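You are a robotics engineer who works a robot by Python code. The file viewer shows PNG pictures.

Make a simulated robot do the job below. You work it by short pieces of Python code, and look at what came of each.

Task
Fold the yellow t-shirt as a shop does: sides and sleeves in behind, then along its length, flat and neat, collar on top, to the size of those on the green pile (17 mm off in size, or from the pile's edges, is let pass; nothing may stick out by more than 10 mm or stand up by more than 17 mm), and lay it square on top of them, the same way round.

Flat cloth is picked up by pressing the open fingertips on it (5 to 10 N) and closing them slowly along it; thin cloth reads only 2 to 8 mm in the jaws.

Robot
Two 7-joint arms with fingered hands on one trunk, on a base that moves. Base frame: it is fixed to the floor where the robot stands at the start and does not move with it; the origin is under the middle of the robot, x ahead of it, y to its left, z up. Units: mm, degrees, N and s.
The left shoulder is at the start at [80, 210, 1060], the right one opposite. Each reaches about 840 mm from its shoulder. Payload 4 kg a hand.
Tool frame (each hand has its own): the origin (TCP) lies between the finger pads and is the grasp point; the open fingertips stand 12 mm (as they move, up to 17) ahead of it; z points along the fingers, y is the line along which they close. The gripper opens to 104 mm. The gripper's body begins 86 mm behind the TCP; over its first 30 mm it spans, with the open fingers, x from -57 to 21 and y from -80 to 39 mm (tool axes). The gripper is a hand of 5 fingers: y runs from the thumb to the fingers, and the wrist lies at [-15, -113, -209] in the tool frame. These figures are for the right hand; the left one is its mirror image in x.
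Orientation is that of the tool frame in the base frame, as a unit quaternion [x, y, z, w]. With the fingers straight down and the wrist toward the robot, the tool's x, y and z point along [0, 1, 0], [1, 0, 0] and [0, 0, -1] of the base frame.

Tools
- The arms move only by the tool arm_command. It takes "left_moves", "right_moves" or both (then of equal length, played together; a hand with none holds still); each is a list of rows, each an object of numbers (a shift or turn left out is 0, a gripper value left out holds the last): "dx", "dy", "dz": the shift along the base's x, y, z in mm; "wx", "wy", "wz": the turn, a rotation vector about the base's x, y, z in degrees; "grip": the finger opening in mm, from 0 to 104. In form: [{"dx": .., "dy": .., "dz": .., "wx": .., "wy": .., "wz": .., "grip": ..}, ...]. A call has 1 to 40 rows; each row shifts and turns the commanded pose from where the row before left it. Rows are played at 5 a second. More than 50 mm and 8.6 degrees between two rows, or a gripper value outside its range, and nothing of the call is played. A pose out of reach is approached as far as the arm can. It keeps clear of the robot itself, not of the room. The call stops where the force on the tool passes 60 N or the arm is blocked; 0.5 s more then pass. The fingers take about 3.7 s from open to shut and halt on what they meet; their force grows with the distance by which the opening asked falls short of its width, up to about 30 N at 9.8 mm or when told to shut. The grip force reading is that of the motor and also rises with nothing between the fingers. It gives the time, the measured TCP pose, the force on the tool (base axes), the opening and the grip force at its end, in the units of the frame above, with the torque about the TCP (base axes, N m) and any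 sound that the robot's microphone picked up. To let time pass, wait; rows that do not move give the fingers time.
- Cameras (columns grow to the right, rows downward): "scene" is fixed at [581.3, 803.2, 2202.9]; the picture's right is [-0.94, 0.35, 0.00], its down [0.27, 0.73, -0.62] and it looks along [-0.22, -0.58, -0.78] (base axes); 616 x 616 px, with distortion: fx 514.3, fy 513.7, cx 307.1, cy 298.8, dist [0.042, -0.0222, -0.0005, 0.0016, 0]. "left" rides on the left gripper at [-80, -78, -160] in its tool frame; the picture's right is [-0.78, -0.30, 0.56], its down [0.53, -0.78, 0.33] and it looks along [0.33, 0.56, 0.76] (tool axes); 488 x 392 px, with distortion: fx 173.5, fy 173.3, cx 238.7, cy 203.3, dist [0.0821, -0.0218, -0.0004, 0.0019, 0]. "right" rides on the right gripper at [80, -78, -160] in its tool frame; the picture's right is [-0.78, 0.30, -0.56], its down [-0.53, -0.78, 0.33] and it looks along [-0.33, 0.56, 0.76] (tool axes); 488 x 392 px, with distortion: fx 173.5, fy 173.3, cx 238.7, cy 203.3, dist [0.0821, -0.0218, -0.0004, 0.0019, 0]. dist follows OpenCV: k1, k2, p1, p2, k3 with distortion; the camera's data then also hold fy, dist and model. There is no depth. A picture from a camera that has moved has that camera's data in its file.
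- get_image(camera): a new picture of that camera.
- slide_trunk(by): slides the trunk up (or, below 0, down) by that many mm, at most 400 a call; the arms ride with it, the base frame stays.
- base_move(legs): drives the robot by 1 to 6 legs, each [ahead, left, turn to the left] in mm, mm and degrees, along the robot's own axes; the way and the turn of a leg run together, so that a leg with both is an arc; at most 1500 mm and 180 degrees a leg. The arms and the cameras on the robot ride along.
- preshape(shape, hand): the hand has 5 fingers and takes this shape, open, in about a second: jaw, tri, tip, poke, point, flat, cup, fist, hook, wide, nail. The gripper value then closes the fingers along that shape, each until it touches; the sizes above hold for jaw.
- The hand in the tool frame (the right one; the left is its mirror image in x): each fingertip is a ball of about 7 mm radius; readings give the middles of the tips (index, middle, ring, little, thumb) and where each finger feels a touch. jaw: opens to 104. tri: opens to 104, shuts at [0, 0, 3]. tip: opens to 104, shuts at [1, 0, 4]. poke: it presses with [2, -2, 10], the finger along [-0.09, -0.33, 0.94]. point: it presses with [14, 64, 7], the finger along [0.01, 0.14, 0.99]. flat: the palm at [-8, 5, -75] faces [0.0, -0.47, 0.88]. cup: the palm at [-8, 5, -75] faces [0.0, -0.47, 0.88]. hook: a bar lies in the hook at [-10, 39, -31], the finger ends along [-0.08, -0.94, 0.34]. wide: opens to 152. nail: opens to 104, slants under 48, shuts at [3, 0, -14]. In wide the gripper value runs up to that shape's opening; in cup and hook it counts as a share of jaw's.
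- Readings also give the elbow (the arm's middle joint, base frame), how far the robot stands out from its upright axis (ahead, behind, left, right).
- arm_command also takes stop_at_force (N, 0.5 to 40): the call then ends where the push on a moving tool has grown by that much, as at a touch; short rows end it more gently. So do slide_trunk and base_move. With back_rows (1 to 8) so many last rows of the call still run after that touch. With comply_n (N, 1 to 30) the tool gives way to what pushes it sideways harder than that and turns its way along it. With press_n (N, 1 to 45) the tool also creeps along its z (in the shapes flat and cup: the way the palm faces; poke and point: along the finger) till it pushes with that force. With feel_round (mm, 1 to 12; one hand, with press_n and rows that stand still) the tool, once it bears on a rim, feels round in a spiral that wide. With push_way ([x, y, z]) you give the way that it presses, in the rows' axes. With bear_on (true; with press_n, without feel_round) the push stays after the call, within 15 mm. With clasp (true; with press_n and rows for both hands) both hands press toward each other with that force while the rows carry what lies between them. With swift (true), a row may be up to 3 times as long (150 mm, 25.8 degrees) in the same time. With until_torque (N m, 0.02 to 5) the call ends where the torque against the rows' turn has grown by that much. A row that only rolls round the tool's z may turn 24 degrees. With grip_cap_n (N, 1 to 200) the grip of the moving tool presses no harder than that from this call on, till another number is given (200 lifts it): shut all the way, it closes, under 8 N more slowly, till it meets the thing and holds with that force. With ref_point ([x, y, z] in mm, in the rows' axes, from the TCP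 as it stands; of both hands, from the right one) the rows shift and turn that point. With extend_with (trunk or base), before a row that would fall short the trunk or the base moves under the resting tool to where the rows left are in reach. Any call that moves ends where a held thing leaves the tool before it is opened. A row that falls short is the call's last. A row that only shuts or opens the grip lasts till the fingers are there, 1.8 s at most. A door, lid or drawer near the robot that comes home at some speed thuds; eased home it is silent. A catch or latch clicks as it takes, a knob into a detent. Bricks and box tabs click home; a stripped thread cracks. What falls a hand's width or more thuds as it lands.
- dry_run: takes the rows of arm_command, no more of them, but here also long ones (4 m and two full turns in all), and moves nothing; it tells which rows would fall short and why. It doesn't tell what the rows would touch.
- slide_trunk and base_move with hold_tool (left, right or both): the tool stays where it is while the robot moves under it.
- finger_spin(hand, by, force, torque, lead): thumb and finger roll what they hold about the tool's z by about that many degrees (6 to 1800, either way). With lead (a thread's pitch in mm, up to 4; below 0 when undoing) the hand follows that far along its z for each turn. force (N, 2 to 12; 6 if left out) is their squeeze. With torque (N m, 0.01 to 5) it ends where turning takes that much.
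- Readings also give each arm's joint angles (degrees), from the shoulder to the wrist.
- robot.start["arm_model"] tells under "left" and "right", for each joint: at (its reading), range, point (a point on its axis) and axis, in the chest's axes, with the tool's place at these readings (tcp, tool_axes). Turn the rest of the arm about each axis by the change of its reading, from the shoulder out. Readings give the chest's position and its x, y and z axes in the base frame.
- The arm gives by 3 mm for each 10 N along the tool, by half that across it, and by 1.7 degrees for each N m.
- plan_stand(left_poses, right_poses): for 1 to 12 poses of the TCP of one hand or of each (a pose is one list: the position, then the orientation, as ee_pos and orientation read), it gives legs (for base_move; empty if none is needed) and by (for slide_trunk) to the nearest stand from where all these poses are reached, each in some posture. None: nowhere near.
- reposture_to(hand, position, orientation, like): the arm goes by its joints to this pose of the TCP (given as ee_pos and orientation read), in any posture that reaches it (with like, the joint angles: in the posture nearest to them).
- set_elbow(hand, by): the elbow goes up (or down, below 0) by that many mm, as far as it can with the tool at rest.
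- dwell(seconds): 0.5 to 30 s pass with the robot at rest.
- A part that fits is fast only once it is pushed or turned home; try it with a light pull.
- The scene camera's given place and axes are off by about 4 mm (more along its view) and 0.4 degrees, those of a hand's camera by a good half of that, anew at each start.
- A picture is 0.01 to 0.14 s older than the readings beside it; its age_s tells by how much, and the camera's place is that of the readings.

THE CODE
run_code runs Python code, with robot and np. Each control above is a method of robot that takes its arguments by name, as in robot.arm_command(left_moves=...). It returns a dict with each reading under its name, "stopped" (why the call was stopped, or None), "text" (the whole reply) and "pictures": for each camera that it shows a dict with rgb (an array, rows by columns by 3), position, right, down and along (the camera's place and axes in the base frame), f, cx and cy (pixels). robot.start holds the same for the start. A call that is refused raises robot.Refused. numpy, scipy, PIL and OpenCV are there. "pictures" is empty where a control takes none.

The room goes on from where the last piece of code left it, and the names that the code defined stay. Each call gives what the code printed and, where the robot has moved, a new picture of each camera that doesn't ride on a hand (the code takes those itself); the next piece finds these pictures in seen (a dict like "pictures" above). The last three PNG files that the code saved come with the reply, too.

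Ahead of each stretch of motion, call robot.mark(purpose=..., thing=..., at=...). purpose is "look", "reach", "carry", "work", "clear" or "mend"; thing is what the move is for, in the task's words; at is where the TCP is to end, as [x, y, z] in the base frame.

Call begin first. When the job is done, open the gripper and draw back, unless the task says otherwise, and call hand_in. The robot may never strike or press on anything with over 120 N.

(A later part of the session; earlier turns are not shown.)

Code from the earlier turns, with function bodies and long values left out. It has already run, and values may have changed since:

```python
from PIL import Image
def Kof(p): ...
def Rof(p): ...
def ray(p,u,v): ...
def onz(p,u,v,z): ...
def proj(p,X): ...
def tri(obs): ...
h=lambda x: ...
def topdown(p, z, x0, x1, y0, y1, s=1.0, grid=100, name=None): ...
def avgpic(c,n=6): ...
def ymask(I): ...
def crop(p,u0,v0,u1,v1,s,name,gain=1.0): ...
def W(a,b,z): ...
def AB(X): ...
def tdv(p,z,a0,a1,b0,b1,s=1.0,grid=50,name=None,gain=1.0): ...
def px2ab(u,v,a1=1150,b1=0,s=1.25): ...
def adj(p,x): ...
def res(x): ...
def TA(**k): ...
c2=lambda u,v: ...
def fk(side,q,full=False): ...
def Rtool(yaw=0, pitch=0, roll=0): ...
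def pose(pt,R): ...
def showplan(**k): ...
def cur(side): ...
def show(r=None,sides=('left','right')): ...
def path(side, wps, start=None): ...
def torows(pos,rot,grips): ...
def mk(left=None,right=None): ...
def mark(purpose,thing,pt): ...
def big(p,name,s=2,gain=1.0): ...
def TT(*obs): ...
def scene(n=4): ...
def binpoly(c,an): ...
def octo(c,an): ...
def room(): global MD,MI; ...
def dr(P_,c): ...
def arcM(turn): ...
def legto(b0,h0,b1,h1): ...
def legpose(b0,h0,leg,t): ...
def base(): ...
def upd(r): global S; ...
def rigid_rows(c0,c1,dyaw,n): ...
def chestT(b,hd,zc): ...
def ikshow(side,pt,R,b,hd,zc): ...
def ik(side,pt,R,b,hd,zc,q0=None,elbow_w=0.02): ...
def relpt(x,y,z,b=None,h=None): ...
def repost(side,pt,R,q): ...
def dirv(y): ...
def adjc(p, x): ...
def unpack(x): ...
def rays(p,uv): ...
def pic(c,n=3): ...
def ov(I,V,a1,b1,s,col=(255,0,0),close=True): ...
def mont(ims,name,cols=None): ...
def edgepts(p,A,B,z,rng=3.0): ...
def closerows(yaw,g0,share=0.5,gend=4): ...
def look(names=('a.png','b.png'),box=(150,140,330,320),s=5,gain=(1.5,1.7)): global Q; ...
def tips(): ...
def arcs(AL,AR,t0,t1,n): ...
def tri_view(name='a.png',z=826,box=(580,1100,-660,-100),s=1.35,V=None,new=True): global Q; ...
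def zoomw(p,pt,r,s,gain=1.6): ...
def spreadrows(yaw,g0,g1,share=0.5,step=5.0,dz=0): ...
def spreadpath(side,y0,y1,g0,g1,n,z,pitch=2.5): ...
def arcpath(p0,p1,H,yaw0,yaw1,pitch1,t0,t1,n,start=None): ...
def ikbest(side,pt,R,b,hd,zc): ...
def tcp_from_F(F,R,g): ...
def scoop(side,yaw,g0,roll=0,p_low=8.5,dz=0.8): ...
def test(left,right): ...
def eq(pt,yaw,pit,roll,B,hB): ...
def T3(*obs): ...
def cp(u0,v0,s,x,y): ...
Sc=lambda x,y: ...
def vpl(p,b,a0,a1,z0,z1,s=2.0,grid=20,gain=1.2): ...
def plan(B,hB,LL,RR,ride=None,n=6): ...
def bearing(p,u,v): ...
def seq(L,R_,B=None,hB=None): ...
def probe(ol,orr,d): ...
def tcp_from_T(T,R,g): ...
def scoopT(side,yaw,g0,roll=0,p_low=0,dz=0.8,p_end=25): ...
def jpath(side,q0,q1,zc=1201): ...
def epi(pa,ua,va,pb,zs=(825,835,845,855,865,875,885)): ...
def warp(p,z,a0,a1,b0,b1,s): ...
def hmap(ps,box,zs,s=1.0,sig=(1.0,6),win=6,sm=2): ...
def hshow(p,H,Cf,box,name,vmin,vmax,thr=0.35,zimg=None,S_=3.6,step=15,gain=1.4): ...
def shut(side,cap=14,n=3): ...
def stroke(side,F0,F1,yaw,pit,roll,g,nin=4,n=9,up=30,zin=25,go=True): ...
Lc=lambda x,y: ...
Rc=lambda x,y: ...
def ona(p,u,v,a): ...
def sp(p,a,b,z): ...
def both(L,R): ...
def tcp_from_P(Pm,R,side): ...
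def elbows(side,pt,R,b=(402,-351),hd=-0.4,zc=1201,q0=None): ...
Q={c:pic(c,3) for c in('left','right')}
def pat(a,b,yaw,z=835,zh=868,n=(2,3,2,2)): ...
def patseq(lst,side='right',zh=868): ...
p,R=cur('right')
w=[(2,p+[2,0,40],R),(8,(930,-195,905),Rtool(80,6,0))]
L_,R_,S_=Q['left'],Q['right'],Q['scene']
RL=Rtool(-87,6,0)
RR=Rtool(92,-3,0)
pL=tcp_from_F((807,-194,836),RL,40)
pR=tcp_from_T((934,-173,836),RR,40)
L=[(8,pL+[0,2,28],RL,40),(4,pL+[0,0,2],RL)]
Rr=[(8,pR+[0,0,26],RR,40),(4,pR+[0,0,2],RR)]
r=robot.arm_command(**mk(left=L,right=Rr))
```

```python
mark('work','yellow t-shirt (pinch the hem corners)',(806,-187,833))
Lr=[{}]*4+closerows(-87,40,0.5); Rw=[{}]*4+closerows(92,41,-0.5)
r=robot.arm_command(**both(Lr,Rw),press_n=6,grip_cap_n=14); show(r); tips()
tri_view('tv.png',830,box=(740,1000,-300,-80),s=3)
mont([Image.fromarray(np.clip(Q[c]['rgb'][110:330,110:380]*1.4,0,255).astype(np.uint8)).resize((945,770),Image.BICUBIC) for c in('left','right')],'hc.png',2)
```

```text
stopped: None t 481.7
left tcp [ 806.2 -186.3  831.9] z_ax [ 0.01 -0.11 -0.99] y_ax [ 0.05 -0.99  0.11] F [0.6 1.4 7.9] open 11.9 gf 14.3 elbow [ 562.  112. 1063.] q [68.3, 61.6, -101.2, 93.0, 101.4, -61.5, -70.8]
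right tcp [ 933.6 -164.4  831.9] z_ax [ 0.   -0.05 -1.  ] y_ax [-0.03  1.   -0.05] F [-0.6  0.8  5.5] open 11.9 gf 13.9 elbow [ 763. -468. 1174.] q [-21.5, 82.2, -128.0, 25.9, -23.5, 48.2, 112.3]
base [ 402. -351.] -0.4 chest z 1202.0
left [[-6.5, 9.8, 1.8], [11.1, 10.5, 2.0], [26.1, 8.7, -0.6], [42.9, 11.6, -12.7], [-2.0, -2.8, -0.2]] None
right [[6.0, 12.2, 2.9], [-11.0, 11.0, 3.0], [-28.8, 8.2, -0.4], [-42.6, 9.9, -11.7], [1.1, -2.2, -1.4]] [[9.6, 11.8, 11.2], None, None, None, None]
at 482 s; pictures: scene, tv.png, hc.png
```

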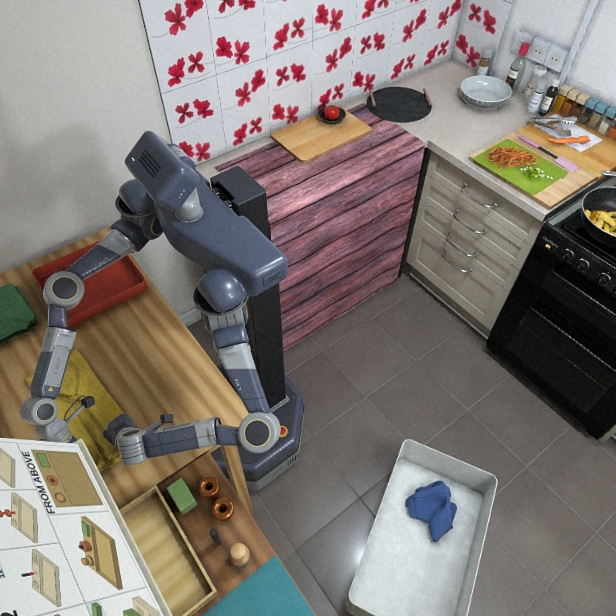

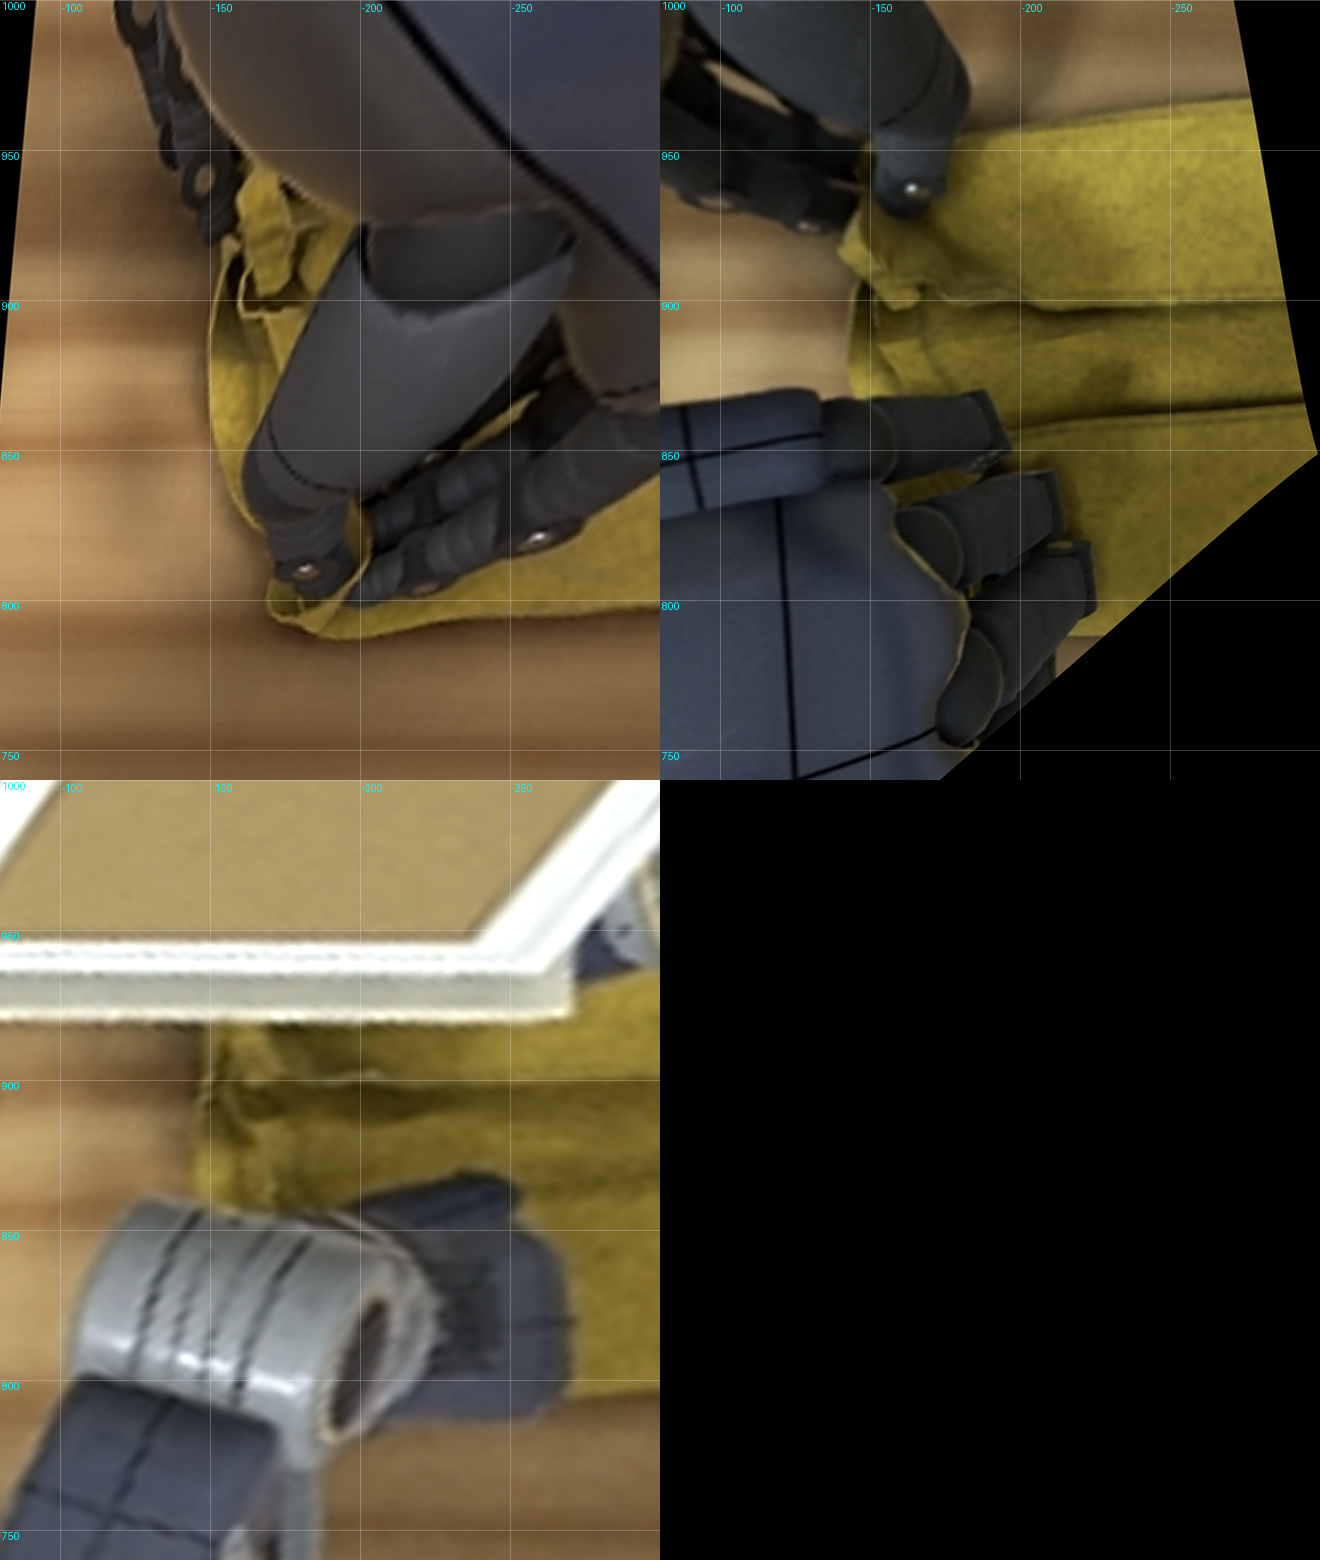

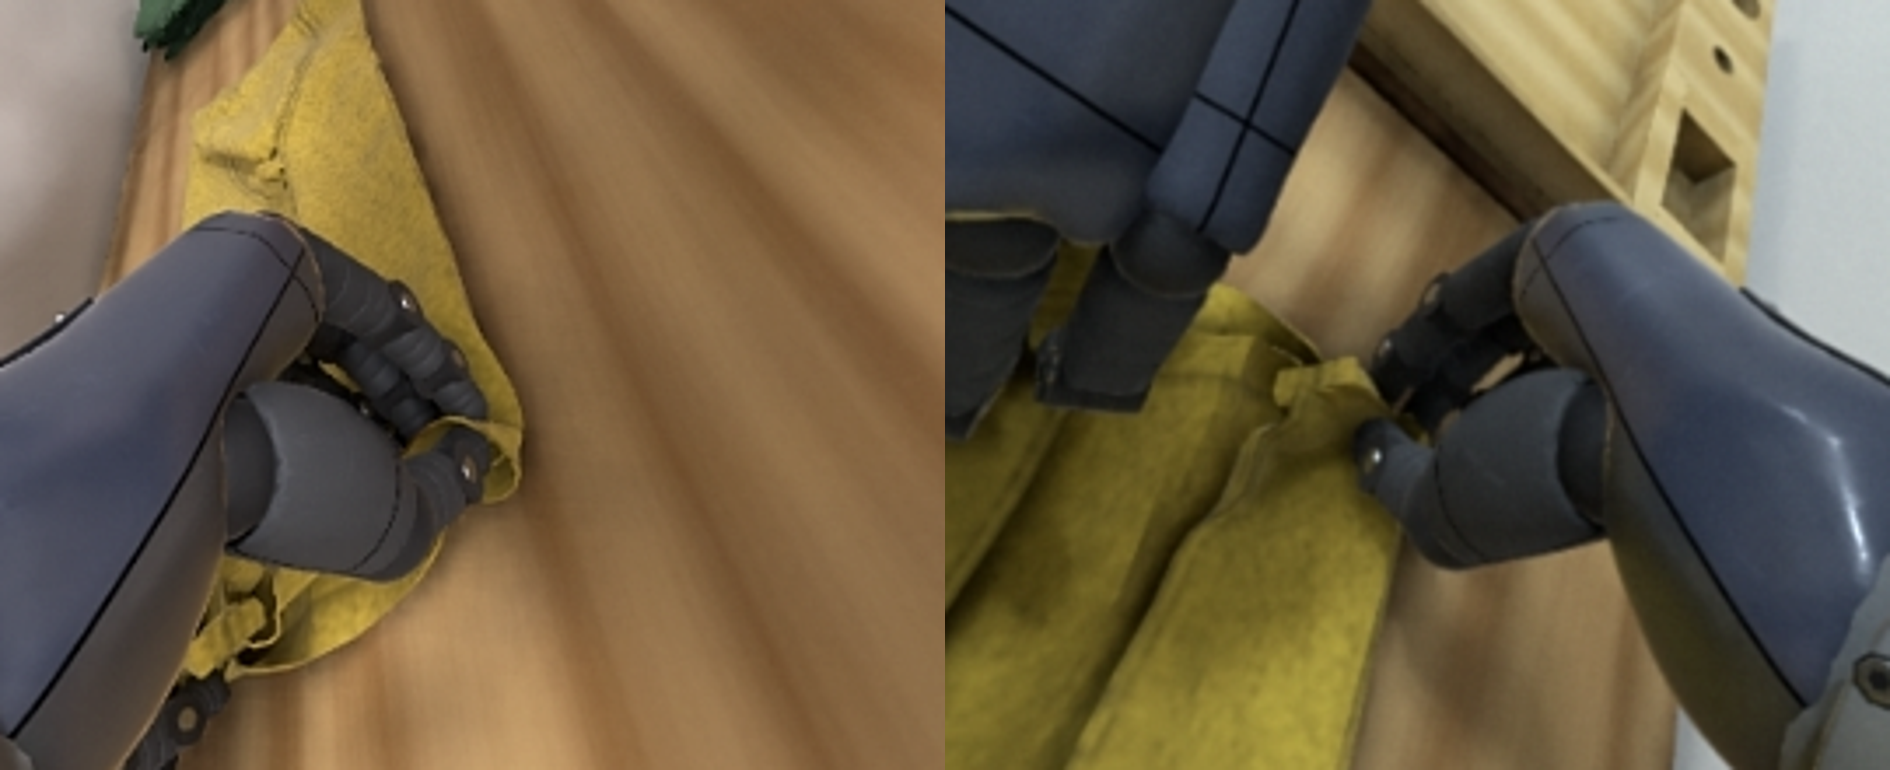

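```python
crop(Q['left'],205,205,275,275,13,'a.png',1.5)
p0L=cur('left')[0].copy(); p0R=cur('right')[0].copy()
mark('work','yellow t-shirt (fold hem half over)',(833,-535,850))
L=[(4,p0L+[0.5,-8,42],Rtool(-87,4,0))]; Rr=[(4,p0R+[0.5,-8,42],Rtool(92,-2,0))]
r=robot.arm_command(**mk(left=L,right=Rr)); show(r); tips()
Q={c:pic(c,3) for c in('left','right','scene')}
mont([Image.fromarray(np.clip(Q[c]['rgb'][150:330,130:350]*1.45,0,255).astype(np.uint8)).resize((990,810),Image.BICUBIC) for c in('left','right')],'hc.png',2)
crop(Q['scene'],50,390,160,500,8,'b.png',1.2)
```

```text
left_moves 4 max step 12.7 0.6
right_moves 4 max step 12.7 0.2
stopped: None t 483.2
left tcp [ 806.8 -193.8  870.9] z_ax [-0.   -0.06 -1.  ] y_ax [ 0.05 -1.    0.06] F [ 1.2 -1.  -2.5] open 6.5 gf 14.4 elbow [ 577.  119. 1085.] q [65.9, 66.6, -97.7, 98.1, 100.8, -63.4, -61.7]
right tcp [ 934.1 -173.3  870.7] z_ax [ 0.   -0.04 -1.  ] y_ax [-0.04  1.   -0.04] F [-0.  -0.4  0. ] open 6.1 gf 14.1 elbow [ 771. -490. 1202.] q [-17.0, 87.8, -125.1, 34.2, -27.8, 48.6, 115.9]
base [ 402. -351.] -0.4 chest z 1201.7
left [[-5.7, 10.4, 3.1], [11.6, 8.4, 1.9], [26.8, 4.6, 0.2], [42.2, 7.7, -12.5], [-1.0, -1.9, 0.2]] None
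right [[6.5, 10.9, 4.2], [-11.9, 9.3, 3.3], [-28.0, 4.4, 0.0], [-42.9, 6.7, -12.9], [2.4, -2.6, -0.2]] None
at 483 s; pictures: scene, a.png, hc.png, b.png
```

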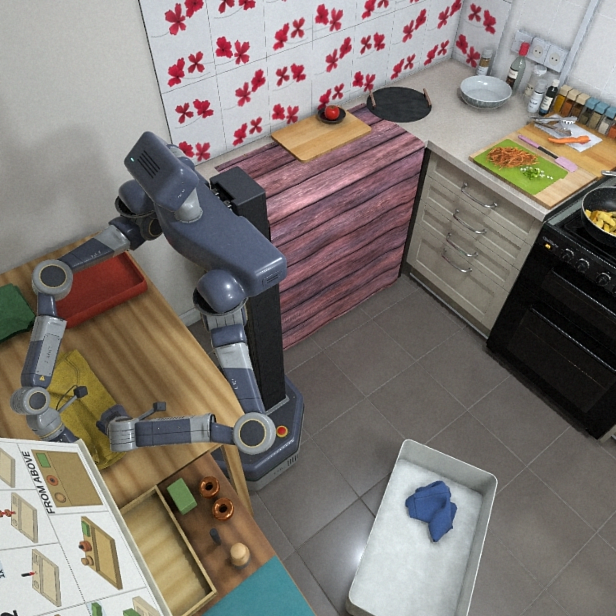

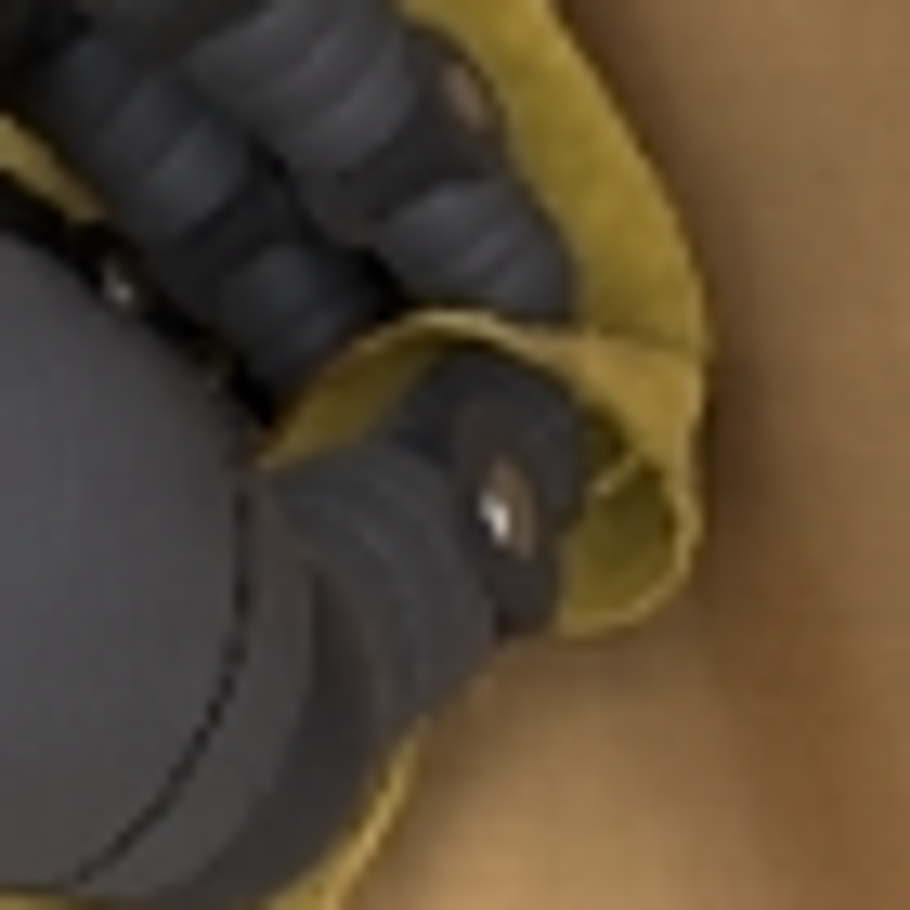

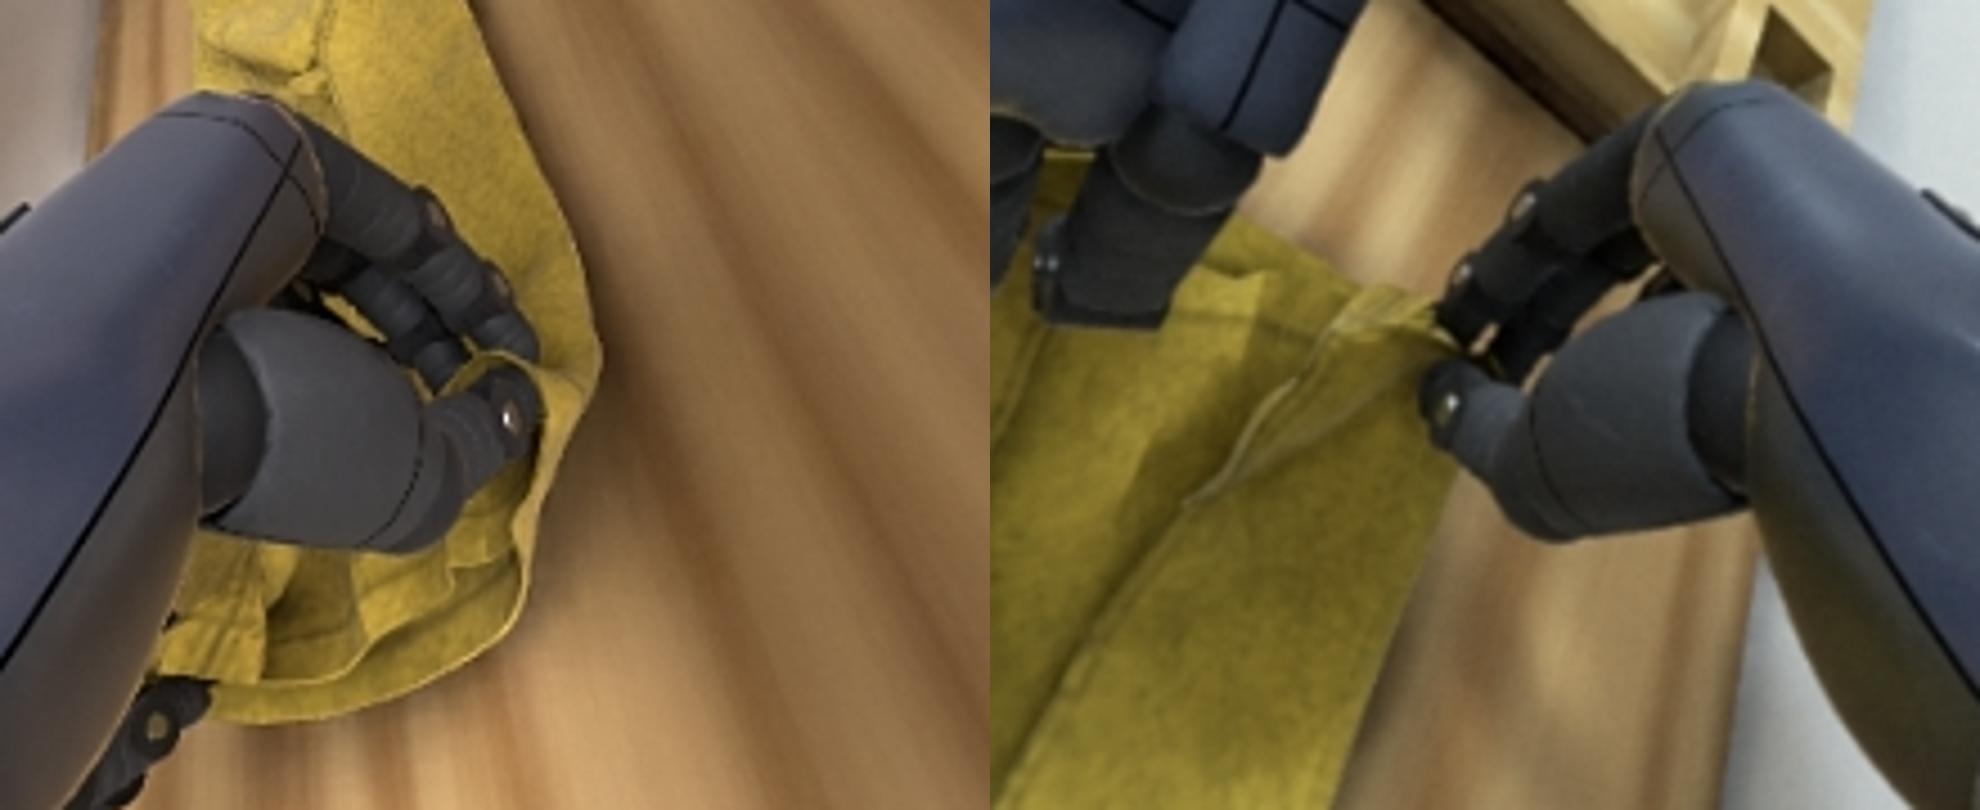

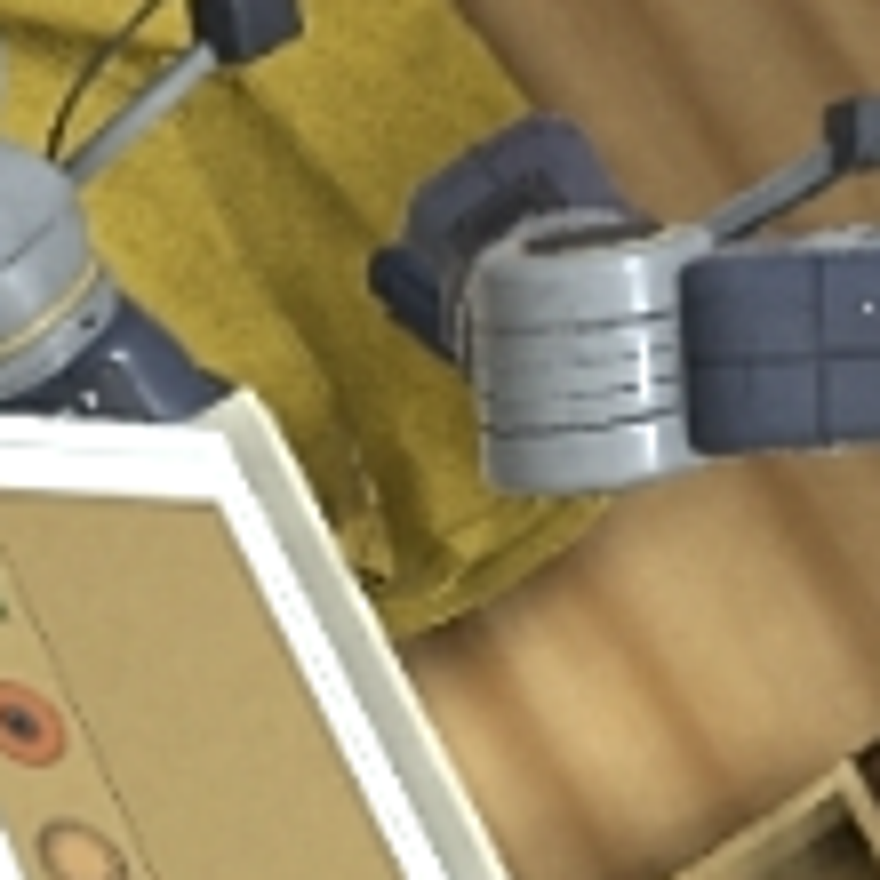

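```python
mark('mend','yellow t-shirt (near hem corner, only one layer caught)',(806,-150,846))
R0=Rtool(-87,8,0); R1=Rtool(-87,22,0)
F=np.array([805,-194,839.])
L=[(4,tcp_from_F(F,R0,6),R0),(1,tcp_from_F(F+[0,0,1],R0,12),R0,20),(2,tcp_from_F(F+[0,0,3],Rtool(-87,10,0),24),Rtool(-87,10,0),34),(3,tcp_from_F(F+[0,2,9],Rtool(-87,14,0),42),Rtool(-87,14,0),52),(4,tcp_from_F(F+[4,6,24],R1,52),R1)]
r=robot.arm_command(**mk(left=L)); show(r); tips()
Q={c:pic(c,3) for c in('left','right','scene')}
mont([Image.fromarray(np.clip(Q[c]['rgb'][150:330,130:350]*1.45,0,255).astype(np.uint8)).resize((990,810),Image.BICUBIC) for c in('left','right')],'hc.png',2)
crop(Q['scene'],50,390,160,500,8,'b.png',1.2)
tri_view('tv.png',828,box=(740,1000,-300,-80),s=3,new=False)
```

```text
left_moves 14 max step 12.6 2.0
stopped: None t 486.4
left tcp [ 807.8 -156.6  854.5] z_ax [ 0.02 -0.38 -0.93] y_ax [ 0.05 -0.93  0.38] F [-2.  -0.1 -2.1] open 50.0 gf 0.0 elbow [ 521.  107. 1036.] q [76.6, 56.1, -95.5, 84.7, 116.3, -72.7, -88.9]
right tcp [ 934.1 -173.4  870.4] z_ax [ 0.   -0.04 -1.  ] y_ax [-0.04  1.   -0.04] F [-0.  -0.4  0. ] open 6.1 gf 13.7 elbow [ 772. -491. 1201.] q [-17.0, 87.8, -125.1, 34.2, -27.8, 48.7, 115.9]
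base [ 402. -351.] -0.4 chest z 1201.5
left [[-6.2, 32.9, 4.6], [10.5, 33.3, 3.7], [26.9, 33.7, -0.2], [41.9, 35.2, -11.1], [0.0, -33.8, 3.0]] None
right [[6.5, 10.9, 4.2], [-11.0, 7.9, 3.1], [-28.0, 4.4, 0.0], [-42.9, 6.7, -12.9], [2.4, -2.6, -0.2]] None
at 486 s; pictures: scene, hc.png, b.png, tv.png
```

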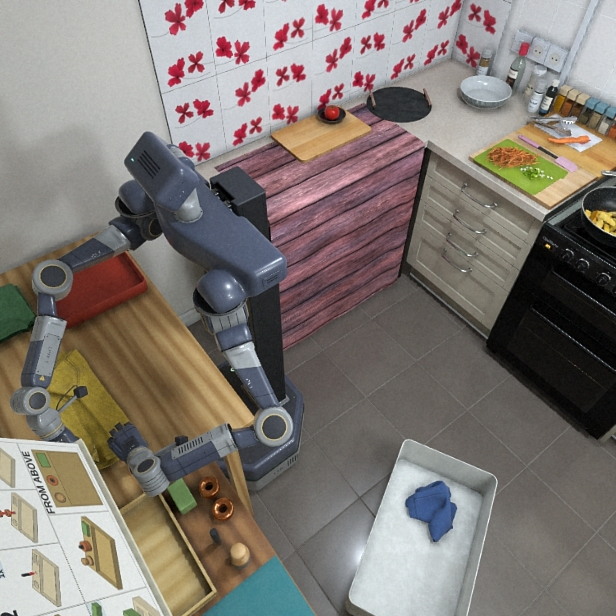

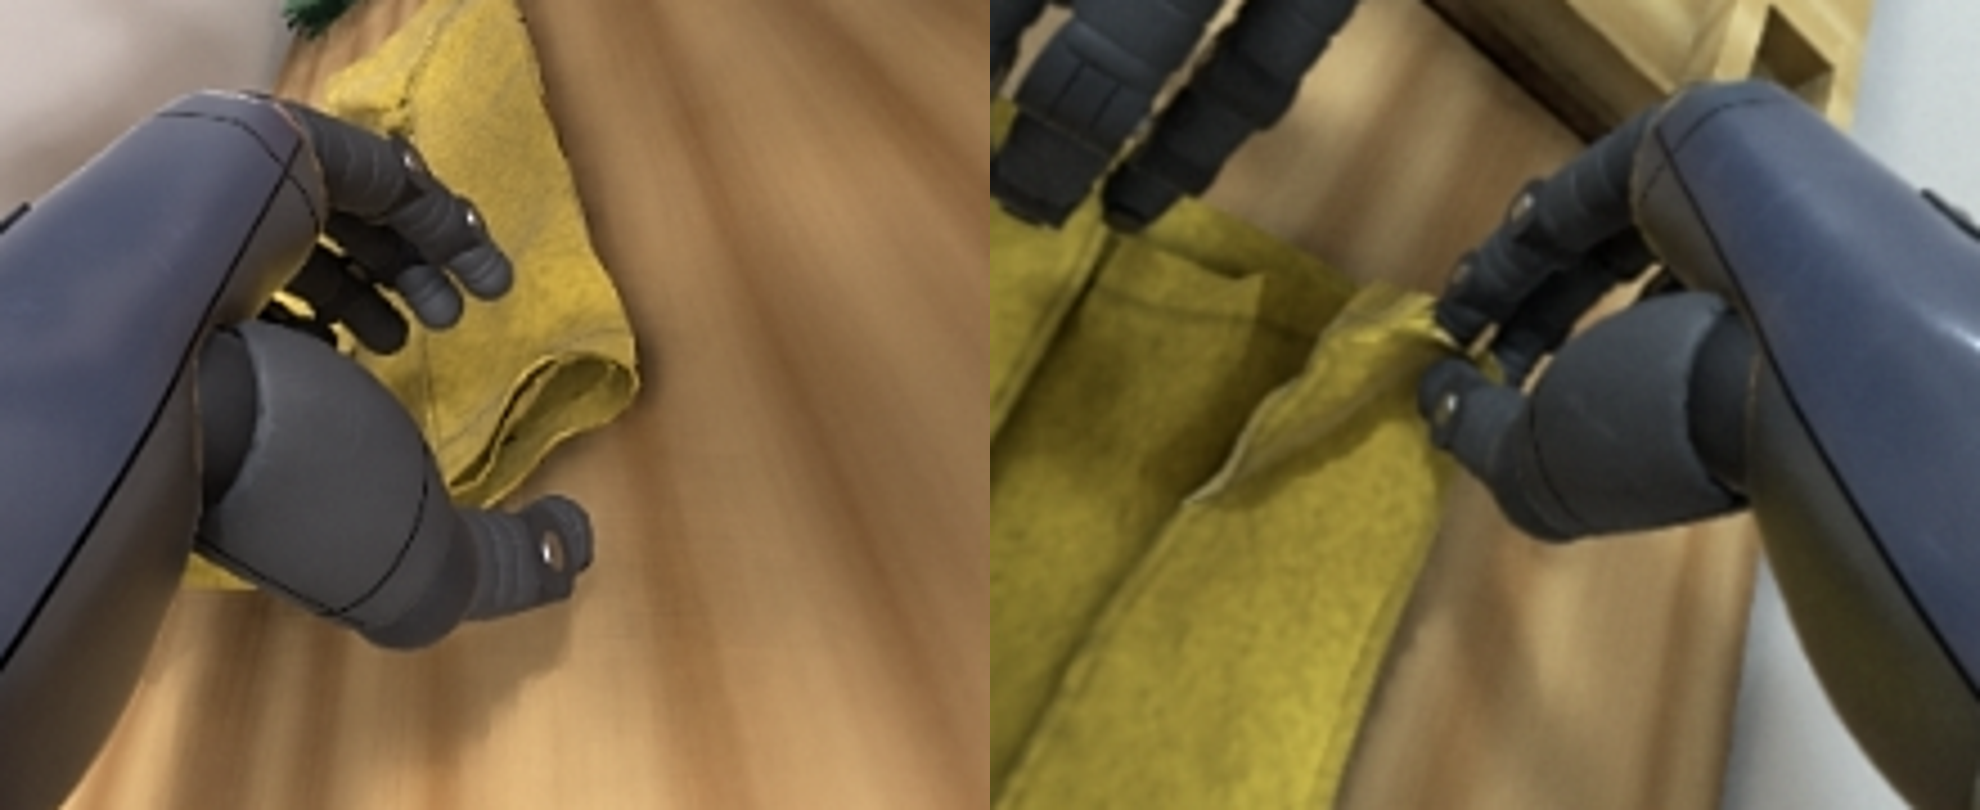

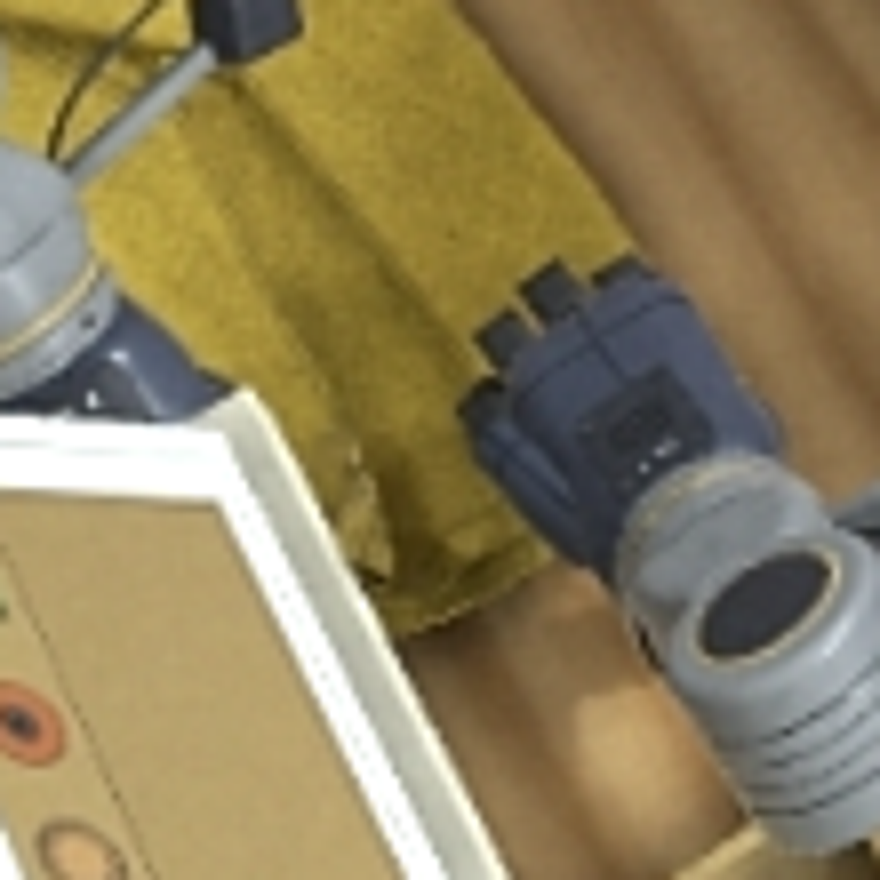

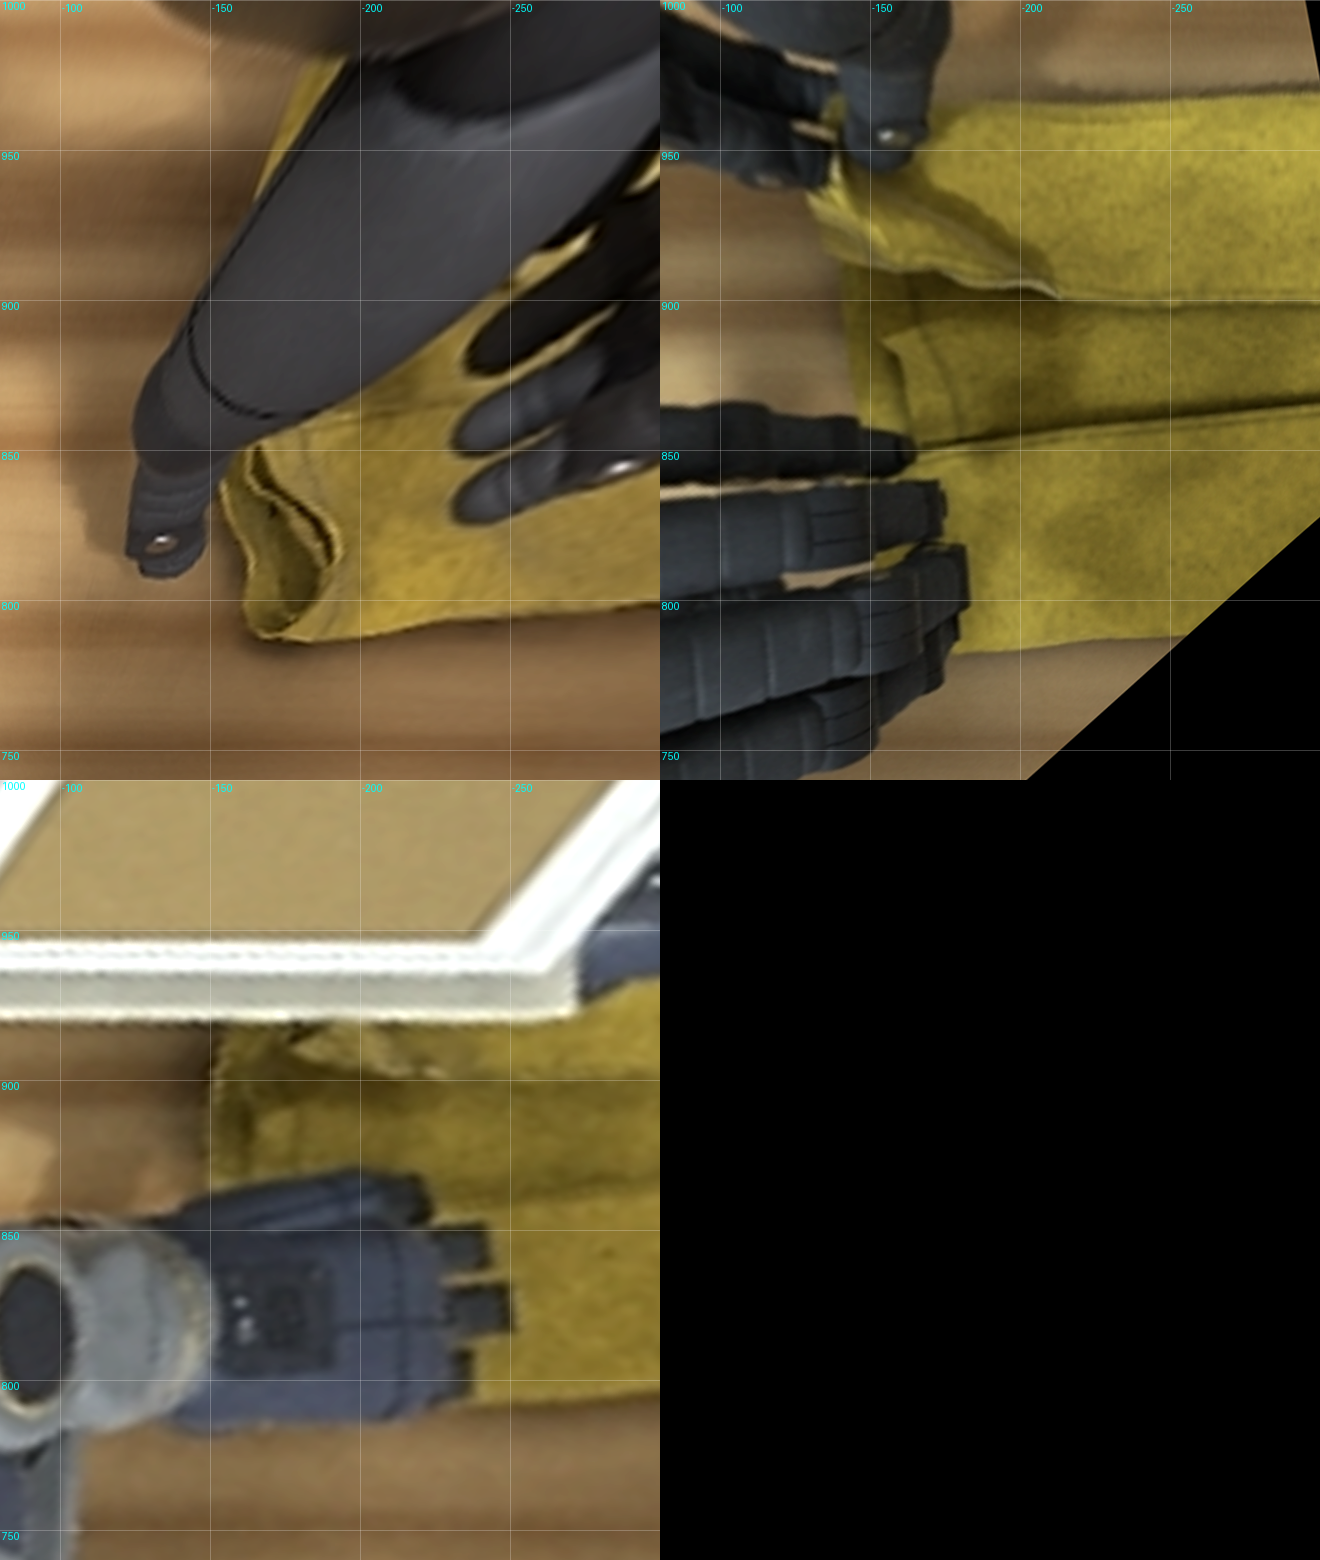

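```python
R2_=Rtool(-87,22,18)
print(AB(R2_[:,2]).round(2),AB(R2_[:,0]).round(2))
pL=tcp_from_T((858,-128,832),R2_,52)
for nm,v in dict(index=(-6,33,4.6),ring=(27,33.7,0),little=(42,35,-11),knuckle=(57,45,-60),palm=(57,0,-100),wrist=(15,-113,-209)).items(): print(nm,(pL+AB(R2_@np.array(v))).round())
L=[(6,pL,R2_)]; Rr=[(6,(936,-180,897),Rtool(92,0,0))]
test(L,Rr)
r=robot.arm_command(**mk(left=L,right=Rr)); show(r); tips()
Q={c:pic(c,3) for c in('left','right','scene')}
mont([Image.fromarray(np.clip(Q[c]['rgb'][150:330,130:350]*1.45,0,255).astype(np.uint8)).resize((990,810),Image.BICUBIC) for c in('left','right')],'hc.png',2)
tri_view('tv.png',828,box=(740,1000,-300,-80),s=3,new=False)
for c in Q: print(c,AB(Q[c]['position']).round())
```

```text
[ 0.31 -0.36 -0.88] [0.95 0.05 0.31]
index [ 849. -191.  852.]
ring [ 878. -188.  866.]
little [ 889. -185.  881.]
knuckle [ 888. -176.  932.]
palm [ 879. -119.  952.]
wrist [813.  23. 994.]
left_moves 6 max step 9.8 3.0
right_moves 6 max step 5.6 0.4
every row is in reach

left_moves 6 max step 9.8 3.0
right_moves 6 max step 5.6 0.4
stopped: None t 488.1
left tcp [ 855.1 -158.3  845.1] z_ax [ 0.3  -0.36 -0.88] y_ax [-0.07 -0.93  0.35] F [-0.7 -0.9 -3. ] open 50.0 gf 0.2 elbow [ 519.   92. 1016.] q [76.2, 51.5, -92.6, 83.4, 112.1, -66.1, -104.1]
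right tcp [ 936.2 -180.1  897.1] z_ax [ 0. -0. -1.] y_ax [-0.03  1.   -0.  ] F [ 0.2 -1.1  0.4] open 6.1 gf 13.9 elbow [ 775. -510. 1219.] q [-13.2, 91.1, -123.8, 39.6, -27.2, 47.5, 116.3]
base [ 402. -351.] -0.4 chest z 1202.2
left [[-6.2, 32.9, 4.6], [10.5, 33.3, 3.7], [26.9, 33.7, -0.2], [41.9, 35.2, -11.1], [0.0, -33.8, 3.0]] None
right [[6.5, 10.9, 4.2], [-11.0, 7.9, 3.1], [-28.0, 4.4, 0.0], [-42.9, 6.7, -12.9], [2.4, -2.6, -0.2]] None
left [737. -38. 935.]
right [ 862. -254. 1059.]
scene [ 797.  592. 2208.]
at 488 s; pictures: scene, hc.png, tv.png
```

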